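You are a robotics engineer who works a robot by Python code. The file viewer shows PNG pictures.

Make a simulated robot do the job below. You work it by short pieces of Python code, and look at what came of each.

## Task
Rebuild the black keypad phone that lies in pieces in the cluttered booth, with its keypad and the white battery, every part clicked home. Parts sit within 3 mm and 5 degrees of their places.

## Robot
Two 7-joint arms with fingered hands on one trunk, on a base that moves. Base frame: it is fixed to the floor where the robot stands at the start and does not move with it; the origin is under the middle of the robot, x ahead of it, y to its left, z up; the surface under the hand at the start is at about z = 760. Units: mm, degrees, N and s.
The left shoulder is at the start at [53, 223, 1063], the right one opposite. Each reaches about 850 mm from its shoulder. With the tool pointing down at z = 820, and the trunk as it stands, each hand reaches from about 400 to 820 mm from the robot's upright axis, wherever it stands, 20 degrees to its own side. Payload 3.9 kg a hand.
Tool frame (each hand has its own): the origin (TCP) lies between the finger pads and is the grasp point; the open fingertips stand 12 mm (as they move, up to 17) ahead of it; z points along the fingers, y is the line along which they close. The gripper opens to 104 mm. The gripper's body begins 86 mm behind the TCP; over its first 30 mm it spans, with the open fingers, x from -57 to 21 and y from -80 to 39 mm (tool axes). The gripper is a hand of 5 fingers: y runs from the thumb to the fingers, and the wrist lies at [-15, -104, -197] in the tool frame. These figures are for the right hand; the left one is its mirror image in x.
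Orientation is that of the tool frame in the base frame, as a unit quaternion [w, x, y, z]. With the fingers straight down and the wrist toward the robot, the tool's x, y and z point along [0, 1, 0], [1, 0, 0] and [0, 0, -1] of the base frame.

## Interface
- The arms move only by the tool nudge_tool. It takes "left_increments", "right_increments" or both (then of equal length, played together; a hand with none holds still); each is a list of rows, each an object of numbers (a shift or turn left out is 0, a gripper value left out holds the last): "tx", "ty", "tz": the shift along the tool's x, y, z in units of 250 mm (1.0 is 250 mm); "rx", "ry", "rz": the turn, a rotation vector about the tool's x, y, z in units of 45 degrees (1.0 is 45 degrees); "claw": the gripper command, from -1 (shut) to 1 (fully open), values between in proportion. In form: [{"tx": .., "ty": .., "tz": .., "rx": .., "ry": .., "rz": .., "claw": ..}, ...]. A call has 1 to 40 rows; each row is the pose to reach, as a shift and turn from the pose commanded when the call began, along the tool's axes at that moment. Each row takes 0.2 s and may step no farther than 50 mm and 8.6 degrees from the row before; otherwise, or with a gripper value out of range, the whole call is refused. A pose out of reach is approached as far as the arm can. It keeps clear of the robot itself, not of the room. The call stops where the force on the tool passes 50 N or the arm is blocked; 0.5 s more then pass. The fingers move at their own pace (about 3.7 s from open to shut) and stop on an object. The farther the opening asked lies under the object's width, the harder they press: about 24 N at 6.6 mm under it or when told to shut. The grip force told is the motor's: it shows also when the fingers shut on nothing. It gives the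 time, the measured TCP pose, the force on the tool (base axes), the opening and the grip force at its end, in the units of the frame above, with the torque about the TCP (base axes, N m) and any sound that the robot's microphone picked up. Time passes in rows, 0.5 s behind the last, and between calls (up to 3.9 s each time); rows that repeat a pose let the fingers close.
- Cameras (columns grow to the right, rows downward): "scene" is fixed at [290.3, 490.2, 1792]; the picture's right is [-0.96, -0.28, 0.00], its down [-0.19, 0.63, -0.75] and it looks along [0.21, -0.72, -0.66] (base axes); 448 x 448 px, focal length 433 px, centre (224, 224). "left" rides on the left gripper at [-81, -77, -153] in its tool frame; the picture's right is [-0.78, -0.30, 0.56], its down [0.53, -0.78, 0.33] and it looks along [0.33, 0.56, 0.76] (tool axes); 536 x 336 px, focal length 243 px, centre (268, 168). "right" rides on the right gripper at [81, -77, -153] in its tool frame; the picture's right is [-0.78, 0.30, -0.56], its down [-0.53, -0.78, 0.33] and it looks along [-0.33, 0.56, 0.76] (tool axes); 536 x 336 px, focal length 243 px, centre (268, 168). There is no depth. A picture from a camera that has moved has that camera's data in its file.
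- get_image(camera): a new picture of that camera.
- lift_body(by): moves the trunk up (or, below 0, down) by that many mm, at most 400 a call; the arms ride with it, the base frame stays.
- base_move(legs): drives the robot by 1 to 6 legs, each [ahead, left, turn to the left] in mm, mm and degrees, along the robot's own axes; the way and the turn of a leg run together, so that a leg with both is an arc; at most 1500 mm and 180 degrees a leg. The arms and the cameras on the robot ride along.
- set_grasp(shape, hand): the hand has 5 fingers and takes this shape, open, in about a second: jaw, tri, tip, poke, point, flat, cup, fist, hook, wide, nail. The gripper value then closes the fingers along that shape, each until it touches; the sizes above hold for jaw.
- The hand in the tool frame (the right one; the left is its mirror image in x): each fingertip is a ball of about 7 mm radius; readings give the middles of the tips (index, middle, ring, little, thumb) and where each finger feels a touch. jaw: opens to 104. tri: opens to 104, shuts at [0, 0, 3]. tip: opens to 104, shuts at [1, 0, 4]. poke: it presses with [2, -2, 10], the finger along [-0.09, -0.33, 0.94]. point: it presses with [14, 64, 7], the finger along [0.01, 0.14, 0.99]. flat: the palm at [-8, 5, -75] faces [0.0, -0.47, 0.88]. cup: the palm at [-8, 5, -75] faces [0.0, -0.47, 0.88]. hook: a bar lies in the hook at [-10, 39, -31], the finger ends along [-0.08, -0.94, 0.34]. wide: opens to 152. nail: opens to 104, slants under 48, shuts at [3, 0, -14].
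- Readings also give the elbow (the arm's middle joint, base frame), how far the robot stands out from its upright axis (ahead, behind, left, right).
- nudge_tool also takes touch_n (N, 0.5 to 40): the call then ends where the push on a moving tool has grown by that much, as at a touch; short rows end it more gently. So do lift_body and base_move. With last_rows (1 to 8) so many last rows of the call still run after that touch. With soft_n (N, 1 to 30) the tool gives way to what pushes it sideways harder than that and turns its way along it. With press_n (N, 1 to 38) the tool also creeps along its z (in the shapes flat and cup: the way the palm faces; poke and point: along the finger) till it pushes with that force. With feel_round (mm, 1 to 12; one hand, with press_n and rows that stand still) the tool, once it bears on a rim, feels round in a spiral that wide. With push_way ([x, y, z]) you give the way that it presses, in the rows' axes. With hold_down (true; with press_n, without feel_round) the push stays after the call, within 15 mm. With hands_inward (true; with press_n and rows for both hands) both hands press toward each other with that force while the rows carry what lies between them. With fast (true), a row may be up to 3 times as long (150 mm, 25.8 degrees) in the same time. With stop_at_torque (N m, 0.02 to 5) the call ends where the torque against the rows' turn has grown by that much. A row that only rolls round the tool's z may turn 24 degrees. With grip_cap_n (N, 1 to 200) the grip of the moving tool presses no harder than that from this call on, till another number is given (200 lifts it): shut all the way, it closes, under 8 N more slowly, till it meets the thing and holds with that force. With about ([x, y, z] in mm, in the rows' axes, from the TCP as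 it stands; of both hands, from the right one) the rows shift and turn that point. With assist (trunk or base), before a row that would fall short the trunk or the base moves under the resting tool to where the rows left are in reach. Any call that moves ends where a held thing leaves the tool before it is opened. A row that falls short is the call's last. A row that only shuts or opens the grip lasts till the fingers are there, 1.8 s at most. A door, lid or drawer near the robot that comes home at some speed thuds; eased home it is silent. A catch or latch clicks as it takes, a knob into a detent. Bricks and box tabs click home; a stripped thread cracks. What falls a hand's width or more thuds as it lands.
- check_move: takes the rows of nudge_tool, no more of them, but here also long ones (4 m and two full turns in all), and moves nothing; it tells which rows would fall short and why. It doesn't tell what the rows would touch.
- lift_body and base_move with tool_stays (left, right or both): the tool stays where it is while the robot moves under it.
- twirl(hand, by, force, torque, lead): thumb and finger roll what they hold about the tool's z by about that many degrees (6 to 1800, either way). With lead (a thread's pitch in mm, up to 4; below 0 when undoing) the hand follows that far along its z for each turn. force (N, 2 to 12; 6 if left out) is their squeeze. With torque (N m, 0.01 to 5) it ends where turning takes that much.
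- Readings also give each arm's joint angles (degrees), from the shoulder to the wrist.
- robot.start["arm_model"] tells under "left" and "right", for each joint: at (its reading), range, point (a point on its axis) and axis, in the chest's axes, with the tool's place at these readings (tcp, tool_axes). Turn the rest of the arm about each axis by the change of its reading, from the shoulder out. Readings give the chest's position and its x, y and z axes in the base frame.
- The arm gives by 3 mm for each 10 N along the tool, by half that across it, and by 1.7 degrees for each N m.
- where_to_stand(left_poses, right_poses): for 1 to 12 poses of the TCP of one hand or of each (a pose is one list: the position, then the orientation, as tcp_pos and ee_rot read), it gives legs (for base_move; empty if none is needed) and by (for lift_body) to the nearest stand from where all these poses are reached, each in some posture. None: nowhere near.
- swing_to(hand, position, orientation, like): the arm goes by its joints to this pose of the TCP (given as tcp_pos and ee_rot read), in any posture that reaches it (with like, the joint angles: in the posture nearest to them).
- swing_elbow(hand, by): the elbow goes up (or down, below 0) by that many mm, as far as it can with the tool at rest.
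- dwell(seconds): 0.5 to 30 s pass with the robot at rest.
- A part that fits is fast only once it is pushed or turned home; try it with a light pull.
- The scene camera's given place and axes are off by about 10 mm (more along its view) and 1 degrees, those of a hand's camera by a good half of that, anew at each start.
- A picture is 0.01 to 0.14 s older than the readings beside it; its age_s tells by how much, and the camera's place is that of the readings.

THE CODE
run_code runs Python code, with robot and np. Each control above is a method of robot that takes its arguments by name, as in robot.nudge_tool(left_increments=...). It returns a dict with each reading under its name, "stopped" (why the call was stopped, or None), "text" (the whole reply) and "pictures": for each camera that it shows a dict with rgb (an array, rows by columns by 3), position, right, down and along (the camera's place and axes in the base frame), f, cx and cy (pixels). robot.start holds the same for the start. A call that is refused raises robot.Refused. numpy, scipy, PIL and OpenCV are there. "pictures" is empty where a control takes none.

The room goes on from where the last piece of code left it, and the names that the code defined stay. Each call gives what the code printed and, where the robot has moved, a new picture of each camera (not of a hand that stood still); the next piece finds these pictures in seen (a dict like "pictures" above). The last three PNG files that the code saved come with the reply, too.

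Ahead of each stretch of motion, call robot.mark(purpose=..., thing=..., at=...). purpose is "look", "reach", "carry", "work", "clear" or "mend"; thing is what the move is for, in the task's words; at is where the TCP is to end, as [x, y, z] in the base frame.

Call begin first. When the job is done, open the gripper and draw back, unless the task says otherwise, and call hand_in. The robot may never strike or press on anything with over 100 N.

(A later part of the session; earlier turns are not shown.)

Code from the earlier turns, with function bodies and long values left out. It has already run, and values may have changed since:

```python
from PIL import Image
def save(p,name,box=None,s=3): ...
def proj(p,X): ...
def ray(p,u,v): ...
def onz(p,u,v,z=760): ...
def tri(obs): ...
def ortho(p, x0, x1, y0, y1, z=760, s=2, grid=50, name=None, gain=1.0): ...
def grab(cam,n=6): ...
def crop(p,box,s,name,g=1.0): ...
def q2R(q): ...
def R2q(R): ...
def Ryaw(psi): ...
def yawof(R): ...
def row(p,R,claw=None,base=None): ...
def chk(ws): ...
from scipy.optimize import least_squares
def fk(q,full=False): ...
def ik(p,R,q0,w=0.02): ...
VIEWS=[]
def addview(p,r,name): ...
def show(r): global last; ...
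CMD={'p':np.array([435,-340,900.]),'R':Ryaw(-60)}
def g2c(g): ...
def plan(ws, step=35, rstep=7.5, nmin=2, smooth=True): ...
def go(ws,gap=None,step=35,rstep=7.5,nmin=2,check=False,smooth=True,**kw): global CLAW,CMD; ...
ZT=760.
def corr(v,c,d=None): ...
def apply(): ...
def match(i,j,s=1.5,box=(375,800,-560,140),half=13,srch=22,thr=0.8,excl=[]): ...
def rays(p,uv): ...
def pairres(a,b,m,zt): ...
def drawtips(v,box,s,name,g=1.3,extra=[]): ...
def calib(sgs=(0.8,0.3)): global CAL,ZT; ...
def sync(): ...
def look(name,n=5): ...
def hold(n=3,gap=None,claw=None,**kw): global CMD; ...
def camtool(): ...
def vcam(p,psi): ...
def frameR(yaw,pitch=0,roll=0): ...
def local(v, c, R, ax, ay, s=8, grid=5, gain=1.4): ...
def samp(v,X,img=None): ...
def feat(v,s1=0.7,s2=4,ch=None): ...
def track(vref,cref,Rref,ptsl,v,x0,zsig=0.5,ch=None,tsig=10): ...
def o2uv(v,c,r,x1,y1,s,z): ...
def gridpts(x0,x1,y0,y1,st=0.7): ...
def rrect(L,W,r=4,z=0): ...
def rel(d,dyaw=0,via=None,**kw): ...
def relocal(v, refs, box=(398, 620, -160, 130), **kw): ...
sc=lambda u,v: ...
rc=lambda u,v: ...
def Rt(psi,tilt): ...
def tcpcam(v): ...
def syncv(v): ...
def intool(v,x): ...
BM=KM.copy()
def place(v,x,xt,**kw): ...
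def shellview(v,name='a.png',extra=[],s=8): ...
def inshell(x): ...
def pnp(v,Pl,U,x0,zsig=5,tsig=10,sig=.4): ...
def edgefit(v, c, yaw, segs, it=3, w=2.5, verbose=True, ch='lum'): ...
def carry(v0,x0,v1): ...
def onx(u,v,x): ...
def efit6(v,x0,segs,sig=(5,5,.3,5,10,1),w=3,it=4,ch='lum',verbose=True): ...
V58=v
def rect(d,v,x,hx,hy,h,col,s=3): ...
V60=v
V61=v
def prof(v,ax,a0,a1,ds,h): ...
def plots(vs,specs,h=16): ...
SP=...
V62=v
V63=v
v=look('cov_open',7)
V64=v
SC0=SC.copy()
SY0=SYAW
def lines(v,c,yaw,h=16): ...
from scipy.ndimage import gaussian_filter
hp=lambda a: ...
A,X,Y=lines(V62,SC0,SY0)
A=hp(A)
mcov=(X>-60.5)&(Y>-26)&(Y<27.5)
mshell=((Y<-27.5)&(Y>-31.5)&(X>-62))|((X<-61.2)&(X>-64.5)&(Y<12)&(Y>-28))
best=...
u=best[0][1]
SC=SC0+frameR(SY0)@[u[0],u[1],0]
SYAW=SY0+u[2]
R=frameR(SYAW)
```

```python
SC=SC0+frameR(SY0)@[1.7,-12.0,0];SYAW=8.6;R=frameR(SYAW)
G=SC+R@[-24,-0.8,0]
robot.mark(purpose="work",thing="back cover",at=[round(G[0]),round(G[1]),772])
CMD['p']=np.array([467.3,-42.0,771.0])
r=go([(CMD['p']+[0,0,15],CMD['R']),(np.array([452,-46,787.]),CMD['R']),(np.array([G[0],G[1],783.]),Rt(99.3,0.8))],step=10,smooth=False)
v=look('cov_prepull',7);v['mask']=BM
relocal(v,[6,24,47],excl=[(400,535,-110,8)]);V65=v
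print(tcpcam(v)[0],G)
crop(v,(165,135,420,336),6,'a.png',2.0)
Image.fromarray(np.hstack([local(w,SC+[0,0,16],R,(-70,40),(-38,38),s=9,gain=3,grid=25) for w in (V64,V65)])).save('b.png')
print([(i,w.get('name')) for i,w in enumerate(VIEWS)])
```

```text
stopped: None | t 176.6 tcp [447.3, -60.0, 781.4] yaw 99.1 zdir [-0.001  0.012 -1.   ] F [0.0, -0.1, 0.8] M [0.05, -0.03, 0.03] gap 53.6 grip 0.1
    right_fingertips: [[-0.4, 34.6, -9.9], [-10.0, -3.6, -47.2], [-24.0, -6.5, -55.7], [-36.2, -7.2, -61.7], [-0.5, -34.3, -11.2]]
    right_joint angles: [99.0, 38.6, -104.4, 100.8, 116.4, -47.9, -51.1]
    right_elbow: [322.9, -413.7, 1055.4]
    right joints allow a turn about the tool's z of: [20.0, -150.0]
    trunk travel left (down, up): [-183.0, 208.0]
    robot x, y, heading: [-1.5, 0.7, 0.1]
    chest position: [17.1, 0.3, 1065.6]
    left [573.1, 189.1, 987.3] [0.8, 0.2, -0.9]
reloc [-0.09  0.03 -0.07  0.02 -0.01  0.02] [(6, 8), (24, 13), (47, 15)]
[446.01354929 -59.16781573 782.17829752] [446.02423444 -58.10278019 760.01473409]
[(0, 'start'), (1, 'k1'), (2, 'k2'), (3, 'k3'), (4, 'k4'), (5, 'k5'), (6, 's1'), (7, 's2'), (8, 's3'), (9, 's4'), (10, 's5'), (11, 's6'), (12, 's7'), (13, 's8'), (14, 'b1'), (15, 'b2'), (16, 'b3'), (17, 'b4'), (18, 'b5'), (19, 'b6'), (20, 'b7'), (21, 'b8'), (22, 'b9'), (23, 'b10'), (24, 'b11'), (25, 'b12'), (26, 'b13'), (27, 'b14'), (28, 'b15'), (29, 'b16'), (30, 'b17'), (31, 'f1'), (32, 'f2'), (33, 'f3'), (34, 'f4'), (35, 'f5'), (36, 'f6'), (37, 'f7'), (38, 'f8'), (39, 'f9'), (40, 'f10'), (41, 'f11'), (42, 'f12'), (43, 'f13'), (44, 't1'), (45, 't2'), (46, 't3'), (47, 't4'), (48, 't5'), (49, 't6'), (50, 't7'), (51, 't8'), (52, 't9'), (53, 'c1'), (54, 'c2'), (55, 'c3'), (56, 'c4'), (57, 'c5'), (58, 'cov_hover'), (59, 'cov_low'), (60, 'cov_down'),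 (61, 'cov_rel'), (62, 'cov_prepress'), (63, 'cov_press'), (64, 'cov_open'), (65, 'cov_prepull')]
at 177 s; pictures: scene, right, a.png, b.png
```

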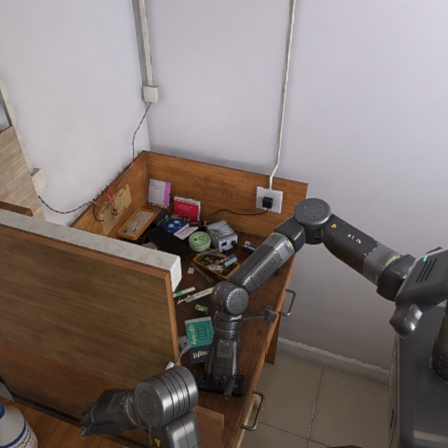

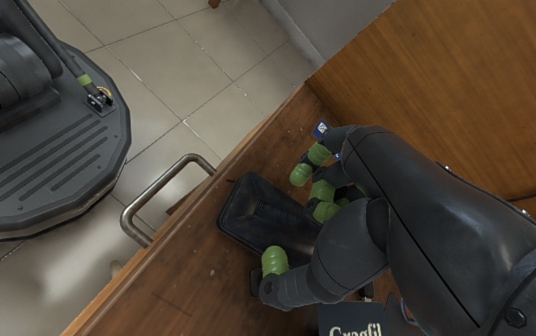

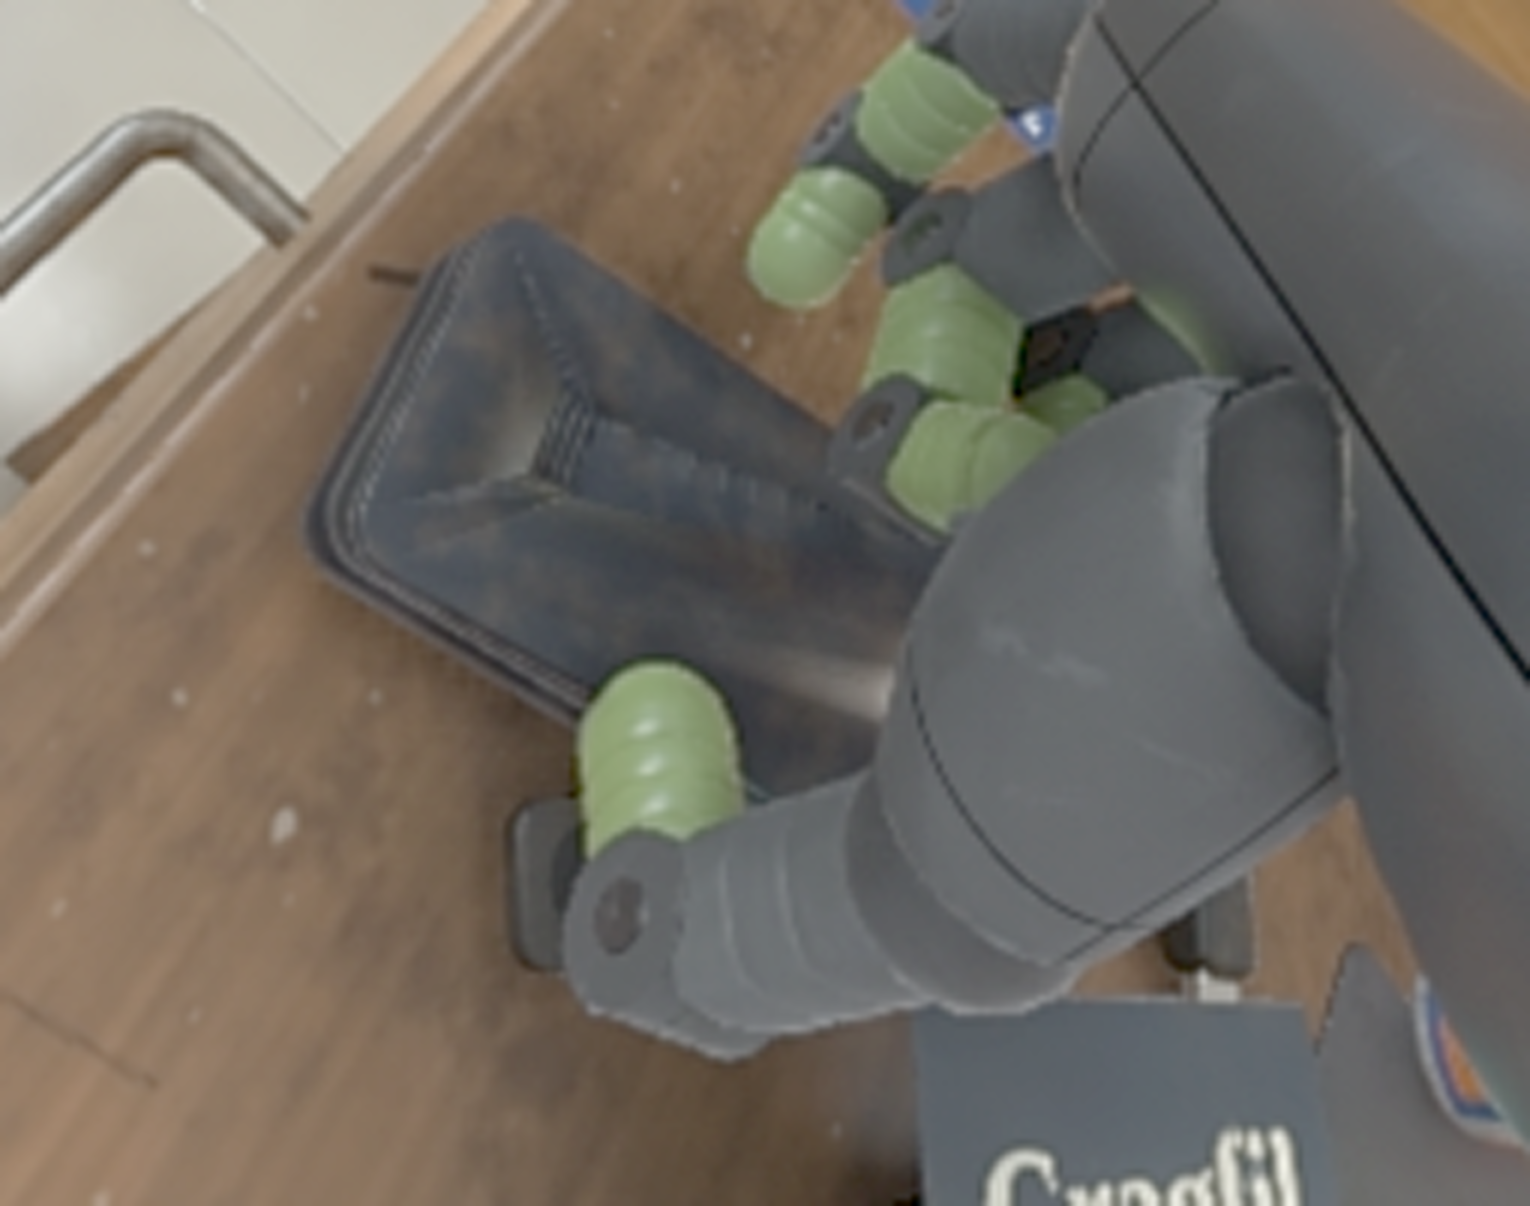

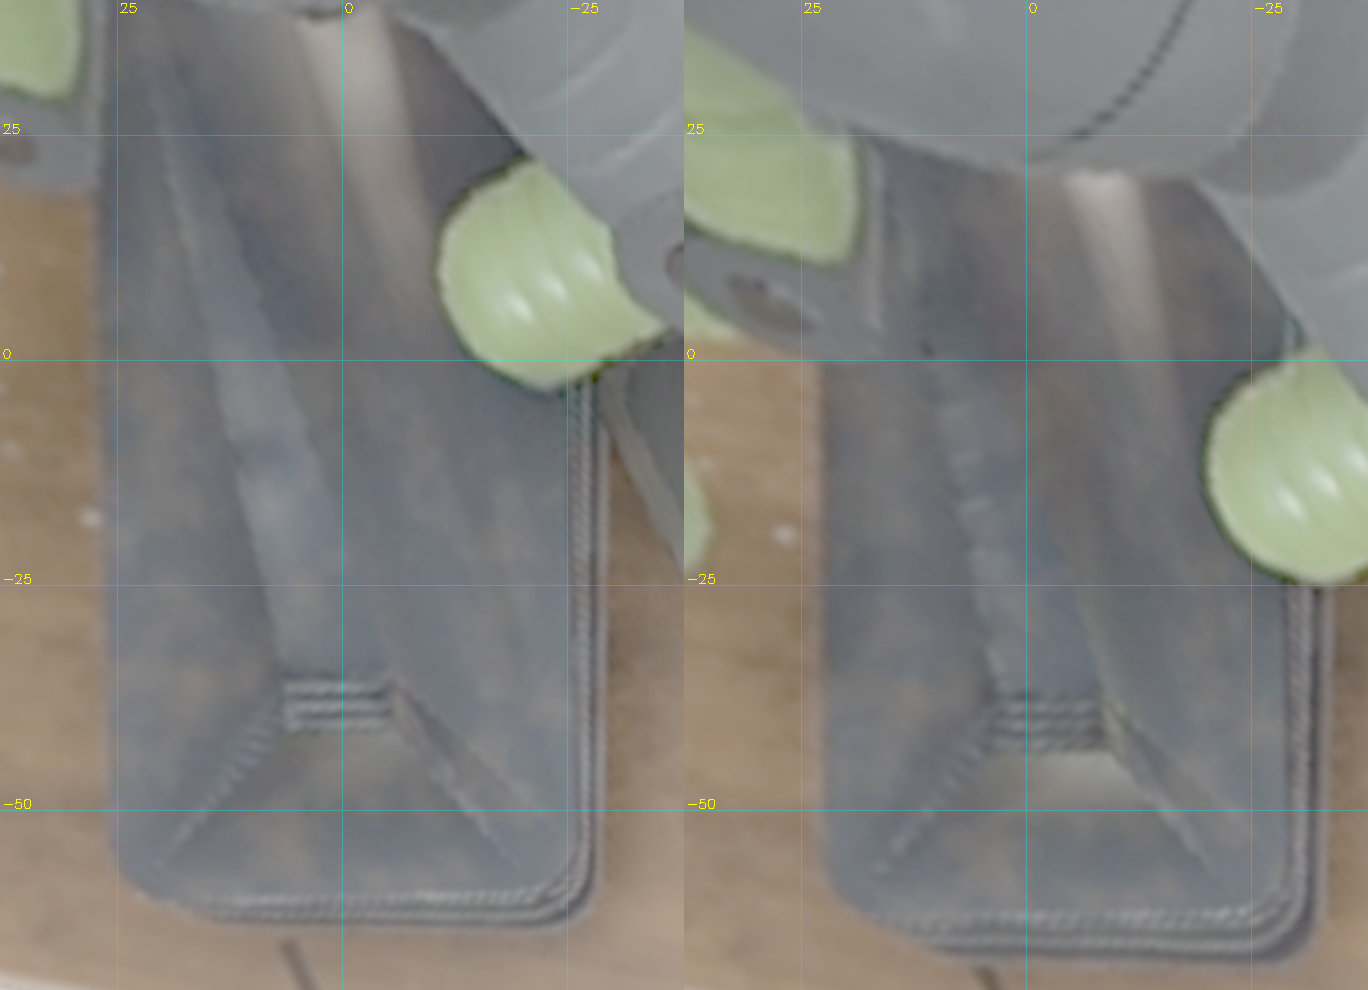

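```python
def follow(v,init):
    m=mcov&(X<-27)
    s=min([least_squares(lambda u:(hp(lines(v,SC+frameR(SYAW)@[u[0],u[1],0],SYAW+u[2],h=19)[0])-A19)[m],np.array(init)+[a,b,0.],max_nfev=12) for a in(-.7,.7) for b in(-.7,.7)],key=lambda s:s.cost)
    return SC+frameR(SYAW)@[s.x[0],s.x[1],0],SYAW+s.x[2]
A19=hp(lines(V62,SC0,SY0,h=19)[0])
SC,SYAW=follow(V65,[-2,-3.7,0]);R=frameR(SYAW);print(SC,SYAW)
G=SC+R@[-22,-0.6,0]
d=np.array([G[0],G[1],771.5])-tcpcam(V65)[0];print(d)
r=rel(d,via=[d[0],d[1],-4],step=3,touch_n=2)
if not r['stopped']:
    r=hold(1,claw=-1,grip_cap_n=5)
v=look('cov_pinch',7);v['mask']=BM
relocal(v,[6,24,47,65],excl=[(400,535,-90,-15)]);V66=v
print(tcpcam(v)[0],G)
crop(v,(165,135,420,336),6,'a.png',2.0)
Image.fromarray(np.hstack([local(w,SC+[0,0,16],R,(-70,40),(-38,38),s=9,gain=3,grid=25) for w in (V65,V66)])).save('b.png')
```

```text
[467.6708482  -57.83102608 760.01473409] 7.540995791186676
[ -0.07368648  -2.14520316 -10.67829752]
stopped: None | t 178.0 tcp [445.7, -60.2, 772.3] yaw 99.1 zdir [-0.003  0.01  -1.   ] F [0.0, -0.1, -0.2] M [0.01, -0.03, 0.02] gap 53.6 grip 0.0
    right_fingertips: [[-0.4, 34.6, -9.9], [-10.0, -3.6, -47.2], [-24.0, -6.5, -55.7], [-36.2, -7.2, -61.7], [-0.5, -34.3, -11.2]]
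    right_joint angles: [98.5, 38.4, -105.8, 100.4, 116.6, -46.7, -52.2]
    right_elbow: [322.2, -415.1, 1052.9]
    right joints allow a turn about the tool's z of: [20.0, -150.0]
    trunk travel left (down, up): [-183.0, 208.0]
    robot x, y, heading: [-1.5, 0.7, 0.1]
    chest position: [17.1, 0.5, 1065.8]
    left [573.1, 189.2, 987.1] [-0.2, 0.3, 0.0]
stopped: None | t 179.1 tcp [445.9, -60.3, 772.7] yaw 99.1 zdir [-0.001  0.012 -1.   ] F [-0.1, -0.2, 1.1] M [0.05, 0.03, -0.03] gap 42.9 grip 5.1
    right_mean force: [-0.32, -0.02, 0.37]
    right_fingertips: [[0.7, 29.1, -13.5], [-8.7, -3.6, -50.8], [-23.9, -7.0, -59.0], [-36.1, -8.3, -64.1], [0.7, -30.4, -14.6]]
    right_touch: [[0.9, 25.7, -6.4], -, -, -, [-3.3, -25.0, -6.4]]
    right_joint angles: [98.5, 38.5, -105.7, 100.4, 116.6, -46.7, -52.2]
    right_elbow: [322.2, -415.1, 1052.9]
    right joints allow a turn about the tool's z of: [20.0, -150.0]
    trunk travel left (down, up): [-183.0, 208.0]
    robot x, y, heading: [-1.5, 0.7, 0.1]
    chest position: [17.0, 0.4, 1065.8]
    left [573.1, 189.2, 987.1] [-0.6, 0.0, 0.3]
reloc [ 0.31 -0.46  0.11  0.03 -0.01  0.08] [(6, 13), (24, 18), (47, 20), (65, 25)]
[445.78563022 -60.56390036 772.28285588] [445.93986281 -61.31301889 760.01473409]
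at 179 s; pictures: scene, right, a.png, b.png
```

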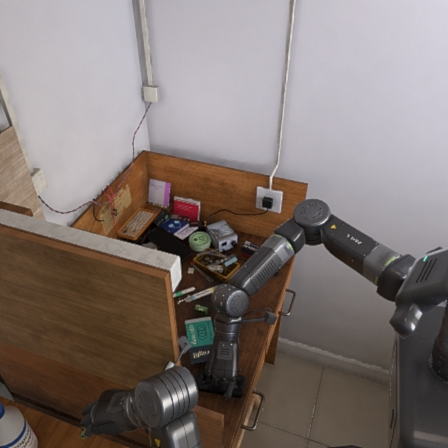

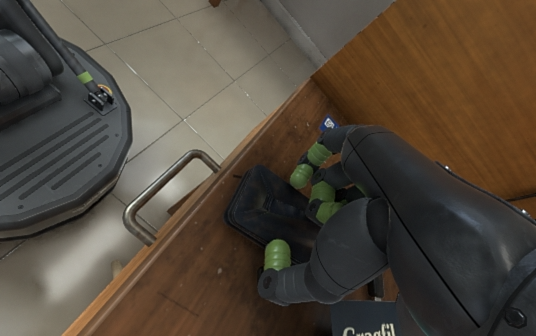

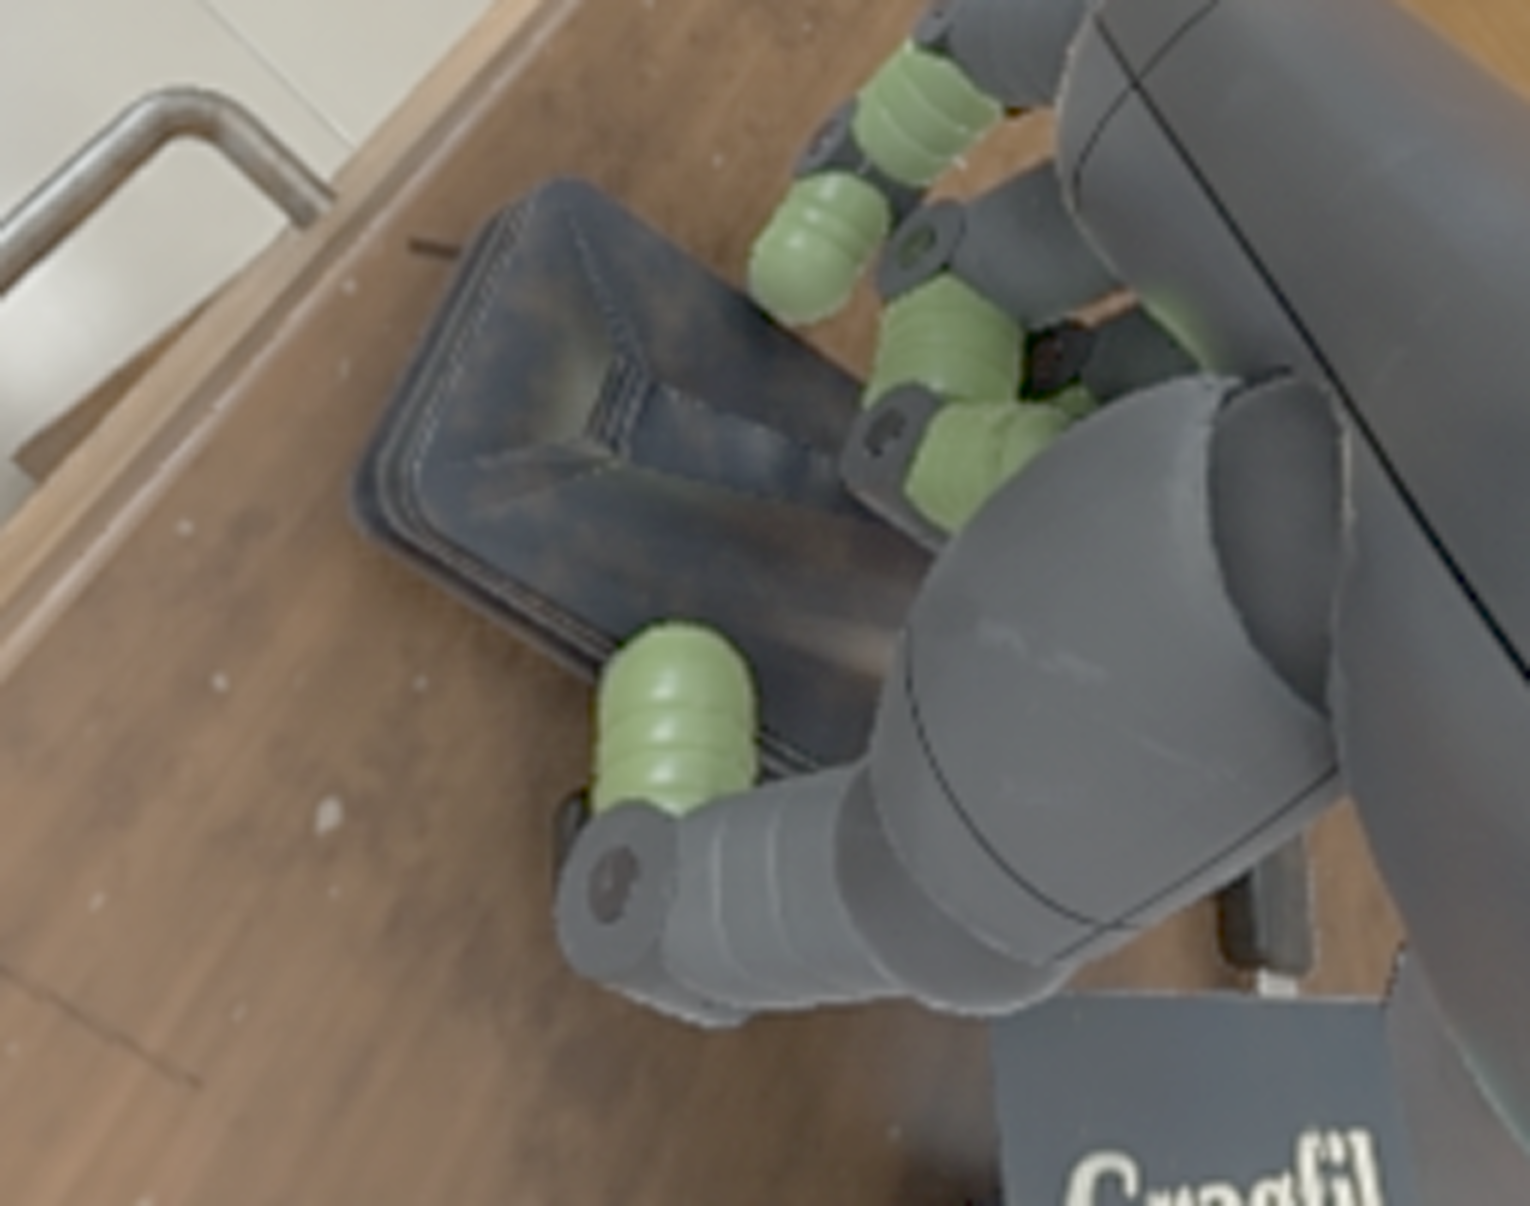

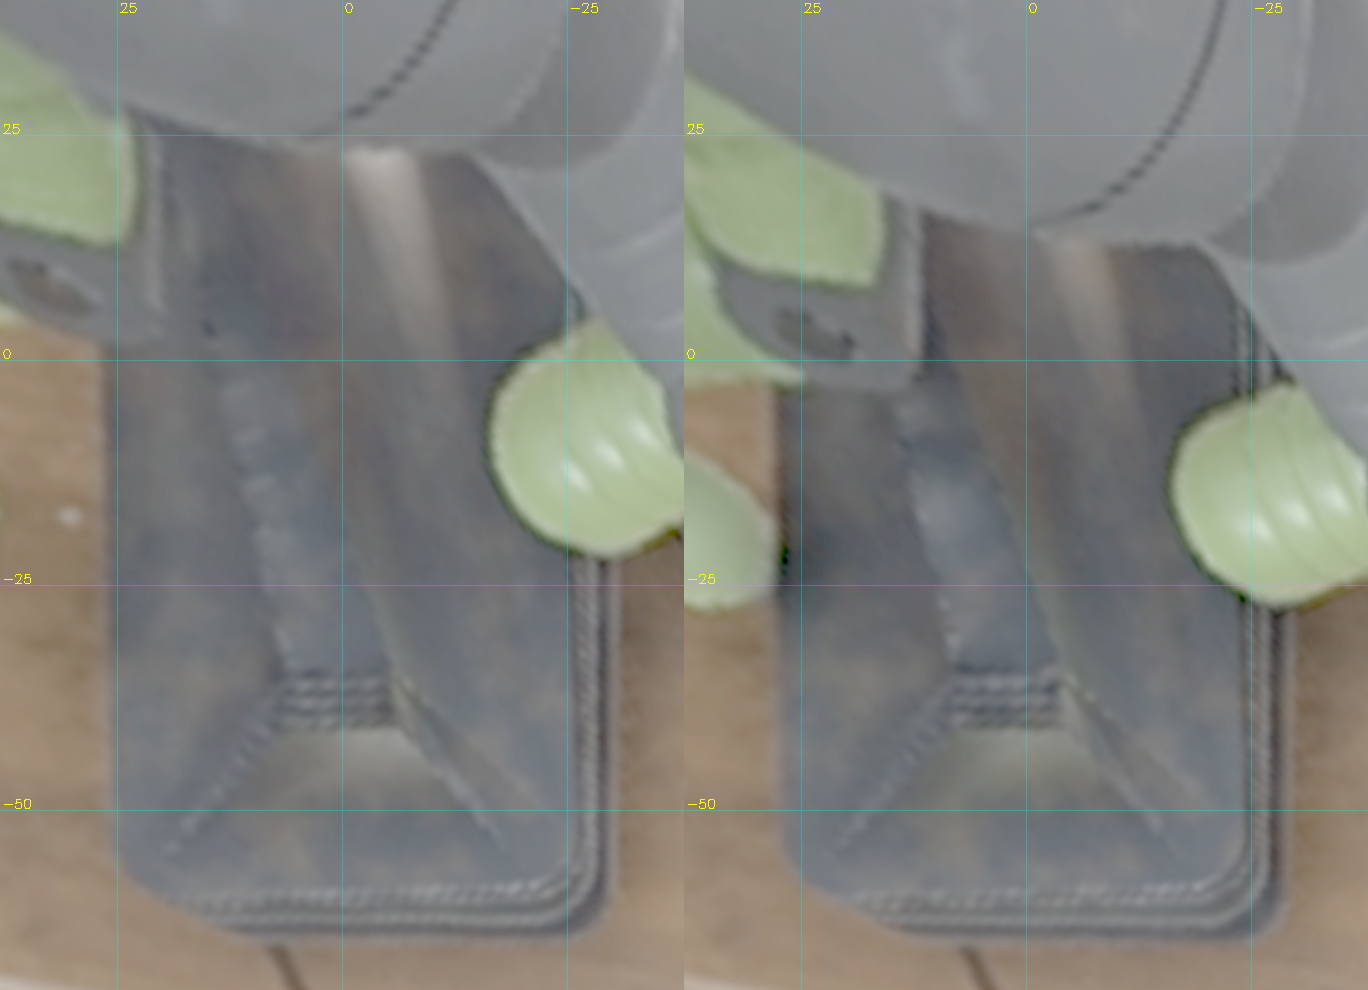

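```python
r=rel([0,0,5],step=2,touch_n=3)
v=look('cov_pull',7);v['mask']=BM
relocal(v,[6,24,47,65],excl=[(400,535,-90,-15)]);V67=v
print(tcpcam(v)[0],G)
ims=[]
for w in(V66,V67):
    crop(w,(205,150,335,280),6,'a.png',2.2);ims.append(np.array(Image.open('a.png')))
Image.fromarray(np.hstack(ims)).save('a.png')
Image.fromarray(np.hstack([local(w,SC+[0,0,16],R,(-70,10),(-38,38),s=9,gain=3,grid=25) for w in (V66,V67)])).save('b.png')
```

```text
stopped: stopped in row 4 (right hand): the held thing left the tool; the commanded pose is now the measured one | t 180.2 tcp [444.4, -59.8, 777.3] yaw 99.1 zdir [-0.001  0.01  -1.   ] F [-0.4, -0.4, 0.1] M [0.01, -0.02, -0.02] gap 34.9 grip 0.0
    right_fingertips: [[2.3, 22.6, -14.6], [-8.1, -4.7, -52.0], [-25.4, -7.3, -59.1], [-36.8, -8.1, -64.7], [0.8, -26.1, -14.9]]
    right_joint angles: [99.0, 38.6, -105.5, 100.7, 116.7, -47.1, -51.7]
    right_elbow: [321.1, -413.1, 1056.4]
    right joints allow a turn about the tool's z of: [20.0, -150.0]
    trunk travel left (down, up): [-183.0, 208.0]
    robot x, y, heading: [-1.5, 0.7, 0.1]
    chest position: [17.0, 0.4, 1065.8]
    stopped in row 4 (right hand): the held thing left the tool; the commanded pose is now the measured one
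    left [573.1, 189.2, 987.1] [0.4, -0.4, -0.4]
reloc [-0.66  0.24 -0.09  0.04 -0.12  0.06] [(6, 13), (24, 16), (47, 19), (65, 25)]
[445.27919752 -60.42321693 776.97819274] [445.93986281 -61.31301889 760.01473409]
at 181 s; pictures: scene, right, a.png, b.png
```

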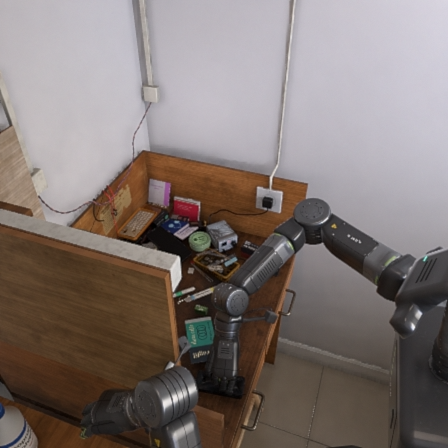

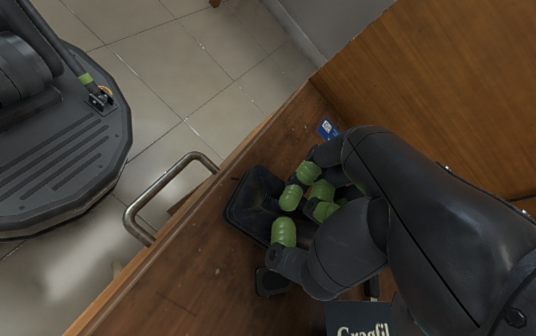

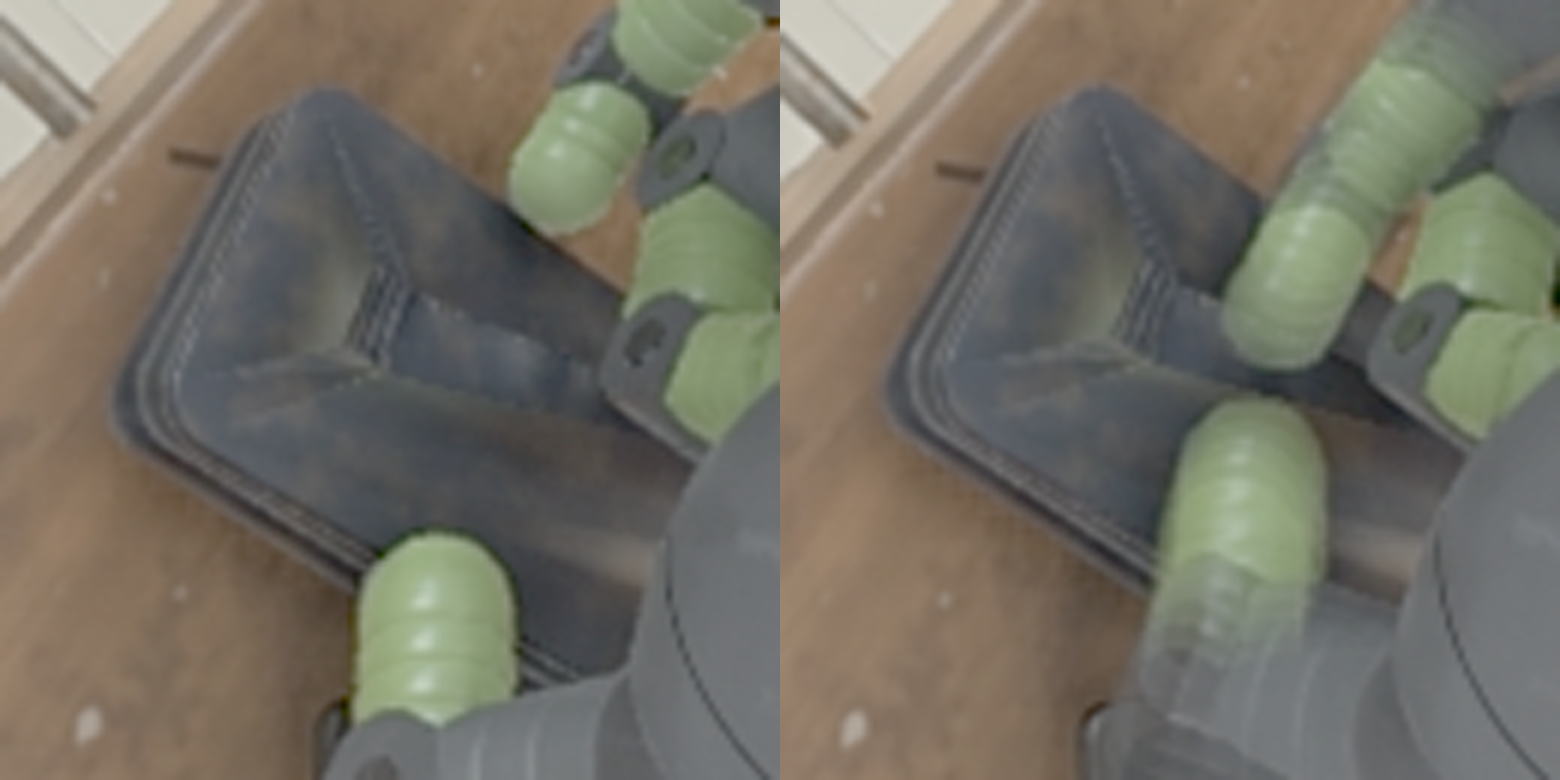

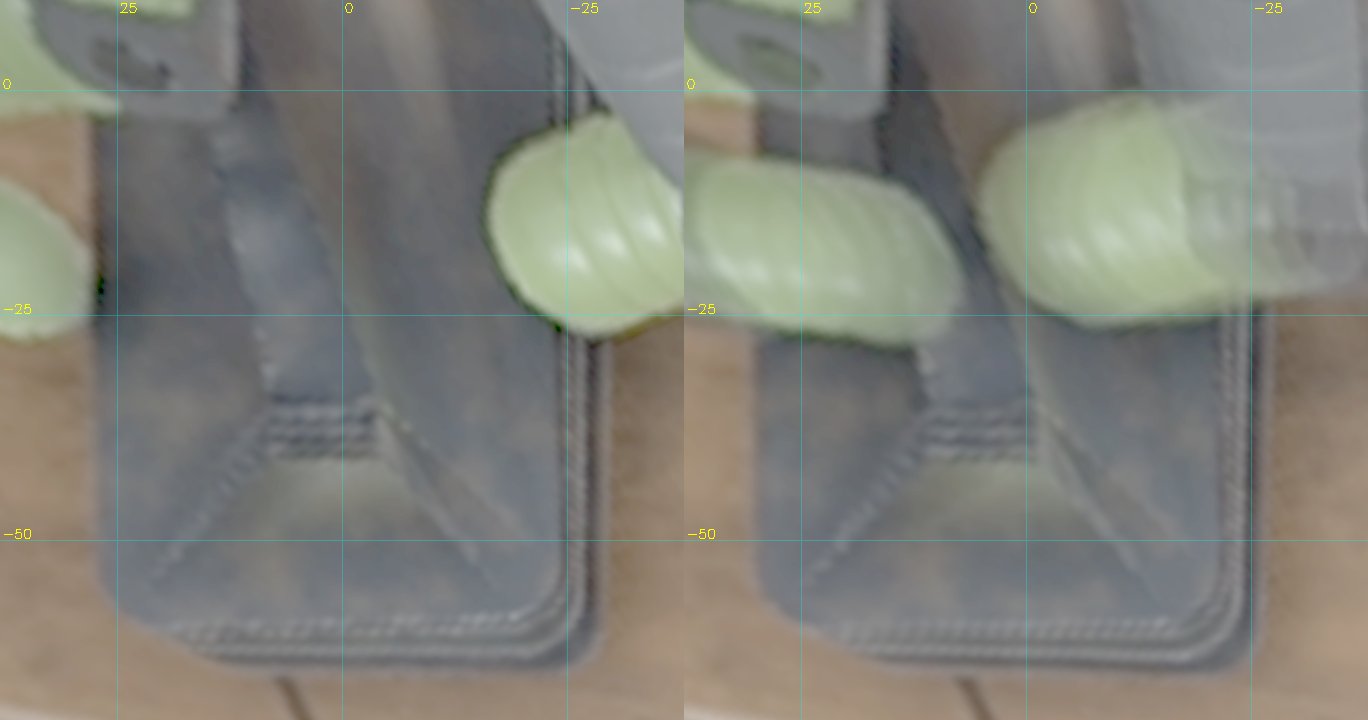

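```python
v=look('cov_pull2',7);v['mask']=BM
relocal(v,[6,24,47,65],excl=[(400,535,-90,-15)]);V68=v
P65=(SC.copy(),SYAW);P66=follow(V66,[0,1.3,0]);P68=follow(V68,[0,4,0]);print(P65,P66,P68)
Image.fromarray(np.hstack([local(w,p[0]+[0,0,16],frameR(p[1]),(-68,-22),(-34,0),s=15,gain=3,grid=25) for w,p in ((V65,P65),(V66,P66),(V68,P68))])).save('a.png')
ims=[]
for i in(45,47,50,52):
    g=np.array(VIEWS[i]['rgb']).astype(float)[120:336,150:420]
    ims.append(np.array(Image.fromarray((255*(g/255)**.65).astype(np.uint8)).resize((810,648),Image.LANCZOS)))
Image.fromarray(np.vstack([np.hstack(ims[:2]),np.hstack(ims[2:])])).save('b.png')
ims=[]
for i in(43,44,51,53):
    g=np.array(VIEWS[i]['rgb']).astype(float)
    ims.append(np.array(Image.fromarray((255*(g/255)**.65).astype(np.uint8)).resize((804,504),Image.LANCZOS)))
Image.fromarray(np.vstack([np.hstack(ims[:2]),np.hstack(ims[2:])])).save('c.png')
```

```text
reloc [-0.66  0.22 -0.07  0.05 -0.13  0.07] [(6, 12), (24, 15), (47, 20), (65, 26)]
(array([467.6708482 , -57.83102608, 760.01473409]), np.float64(7.540995791186676)) (array([467.4937407 , -56.21255807, 760.01473409]), np.float64(7.361125596918964)) (array([466.50058525, -54.08686918, 760.01473409]), np.float64(6.737654068642559))
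at 181 s; pictures: a.png, b.png, c.png
```

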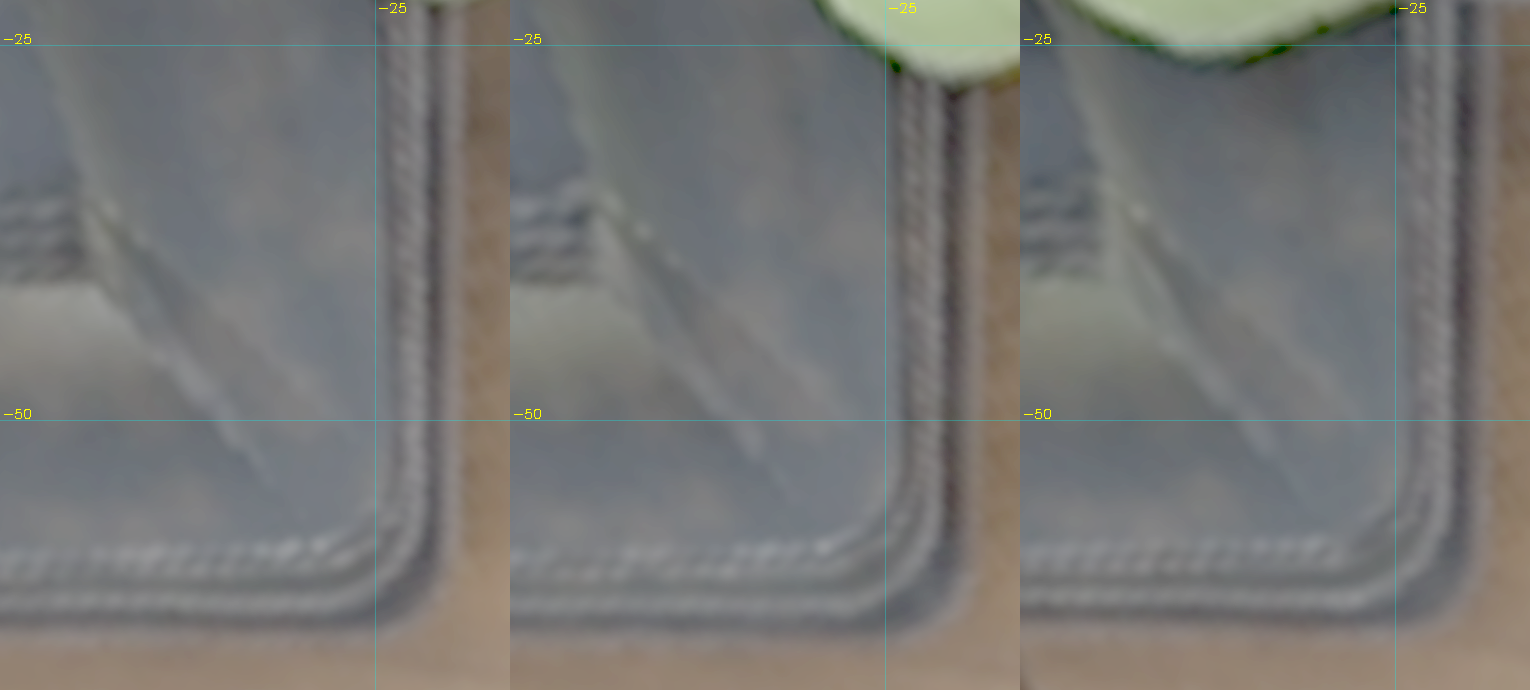

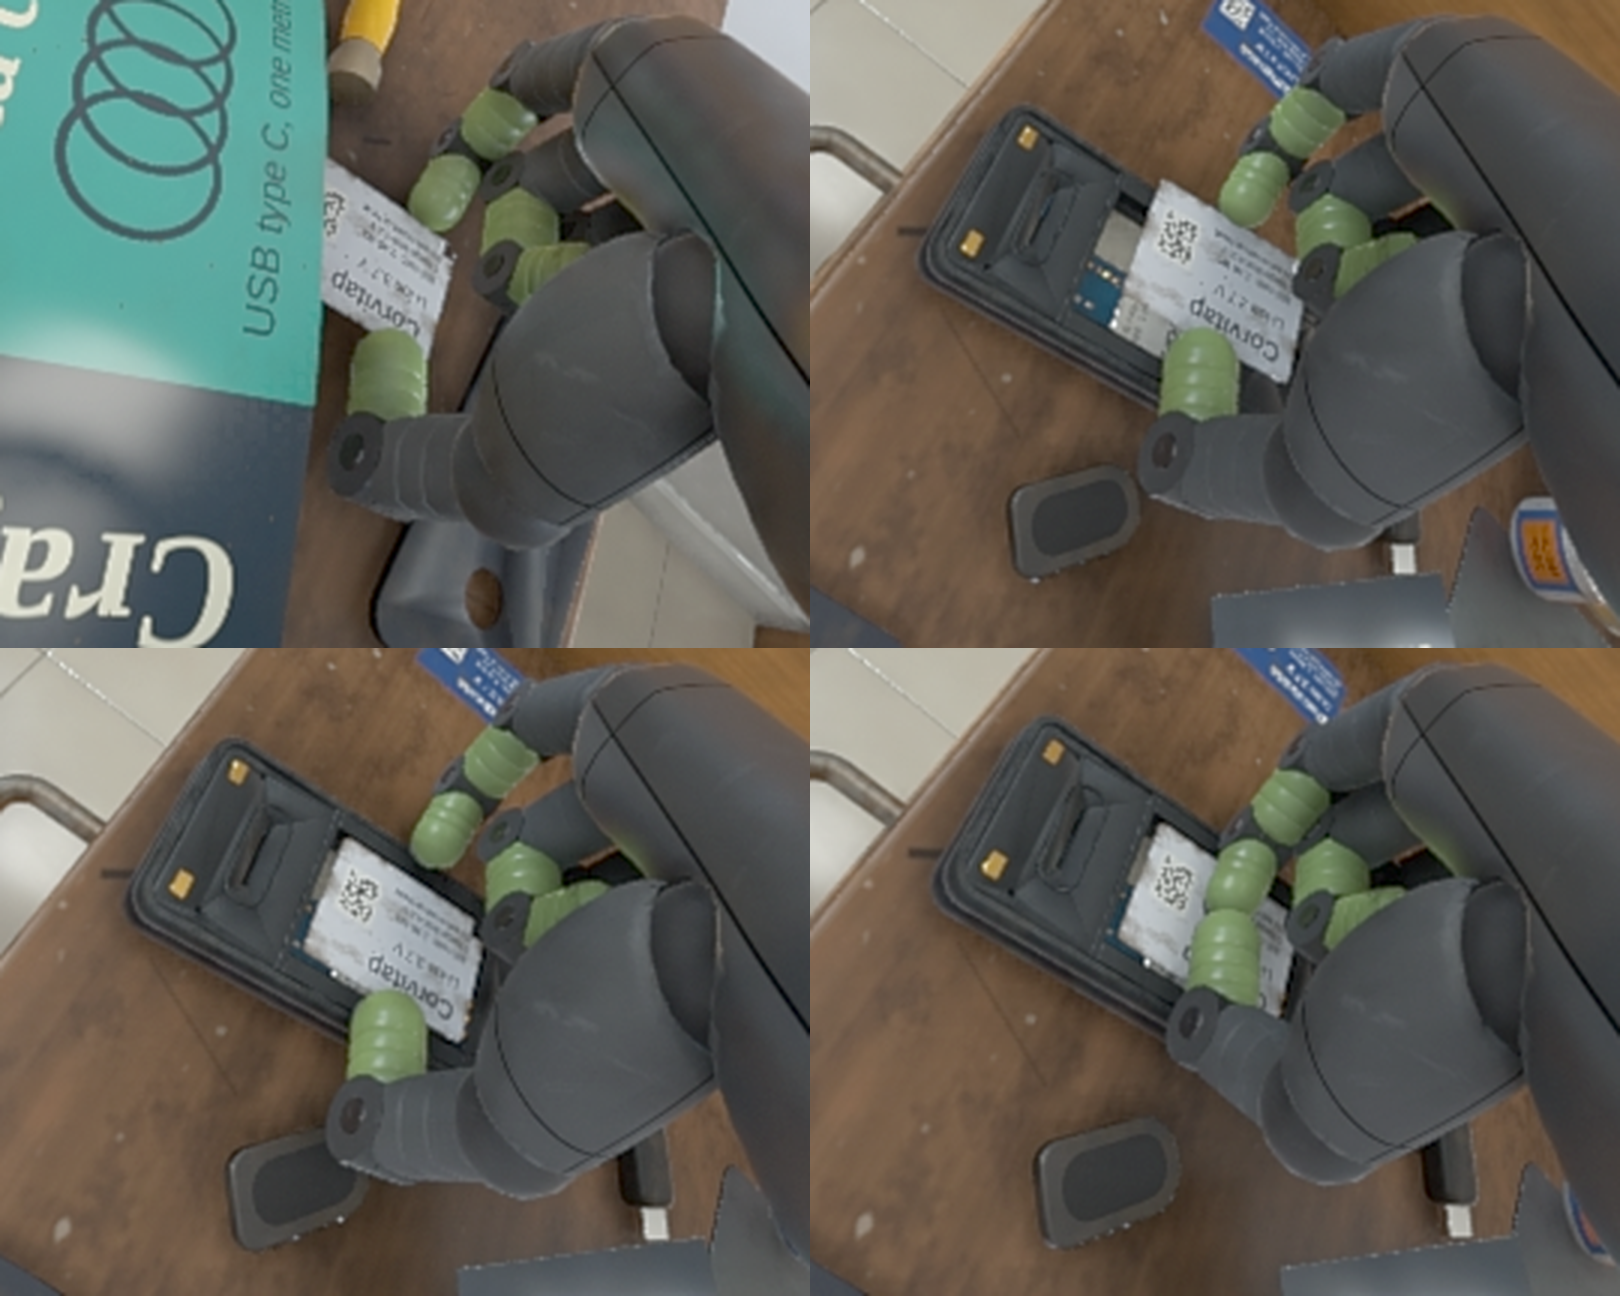

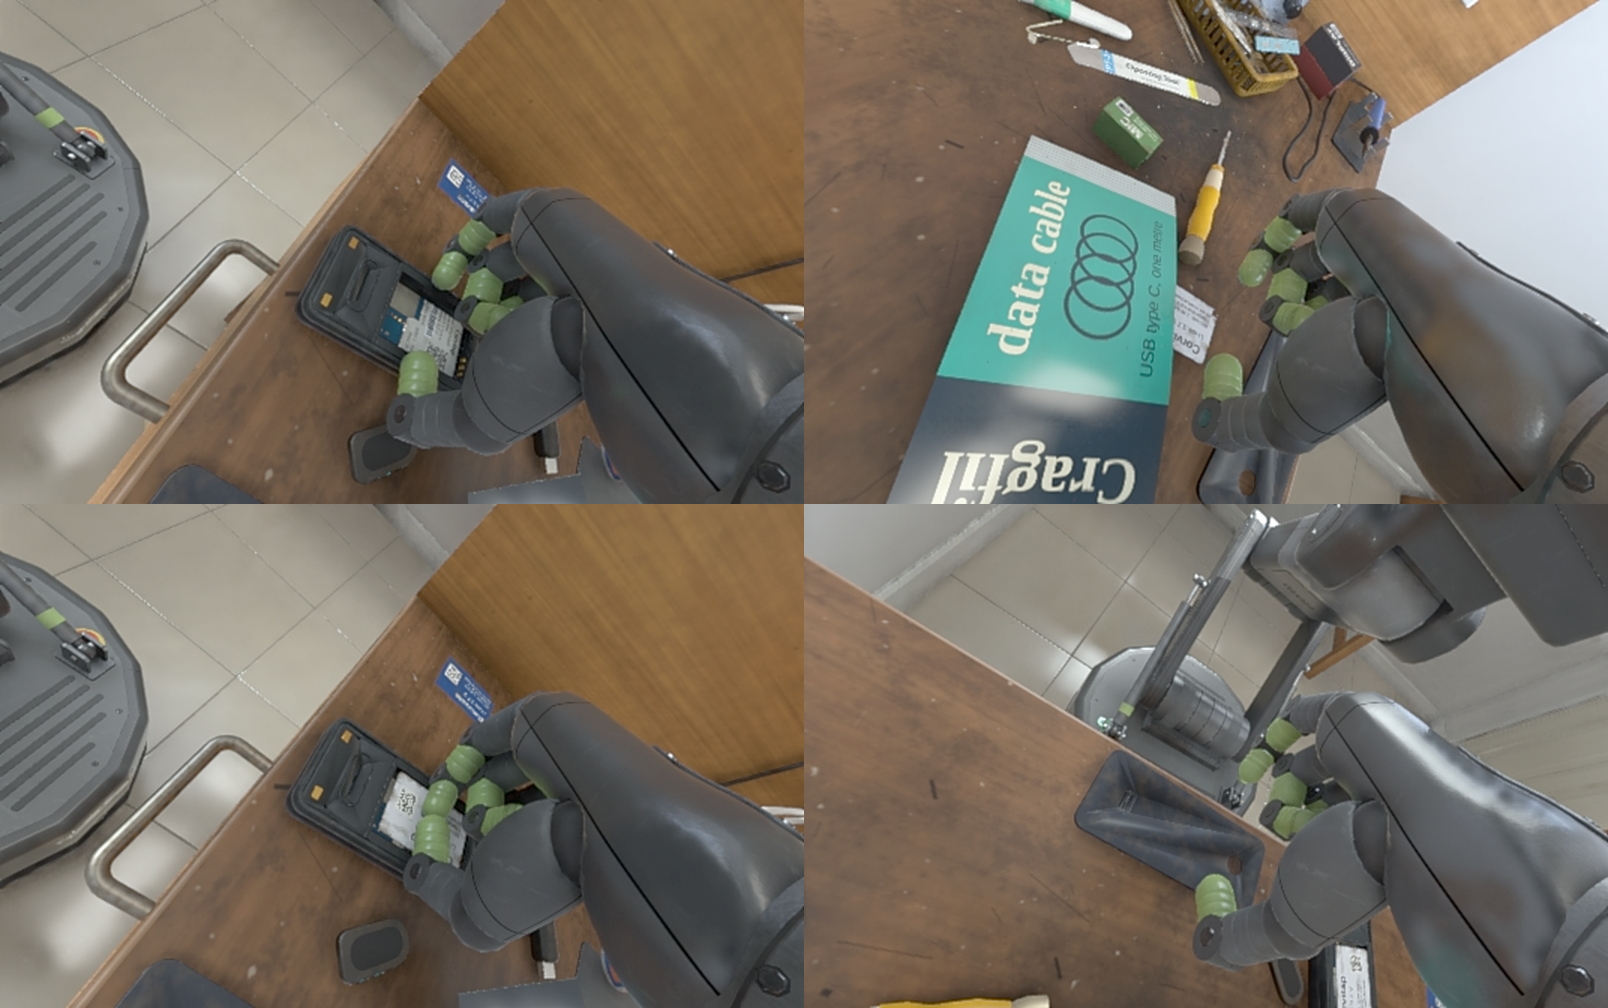

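```python
def sheet(ids,name,box=(130,110,430,336),s=2.7):
    ims=[]
    for i in ids:
        g=np.array(VIEWS[i]['rgb']).astype(float)[box[1]:box[3],box[0]:box[2]]
        ims.append(np.array(Image.fromarray((255*(g/255)**.62).astype(np.uint8)).resize((int(s*g.shape[1]),int(s*g.shape[0])),Image.LANCZOS)))
    Image.fromarray(np.vstack([np.hstack(ims[:2]),np.hstack(ims[2:])])).save(name)
sheet((6,13,29,38),'a.png')
sheet((0,14,31,32),'b.png',box=(0,0,536,336),s=1.5)
sc=robot.start['pictures']['scene']['rgb']
Image.fromarray((255*(np.array(sc)[250:420,160:290]/255)**.7).astype(np.uint8)).resize((910,1190),Image.LANCZOS).save('c.png')
```

```text
at 181 s; pictures: a.png, b.png, c.png
```

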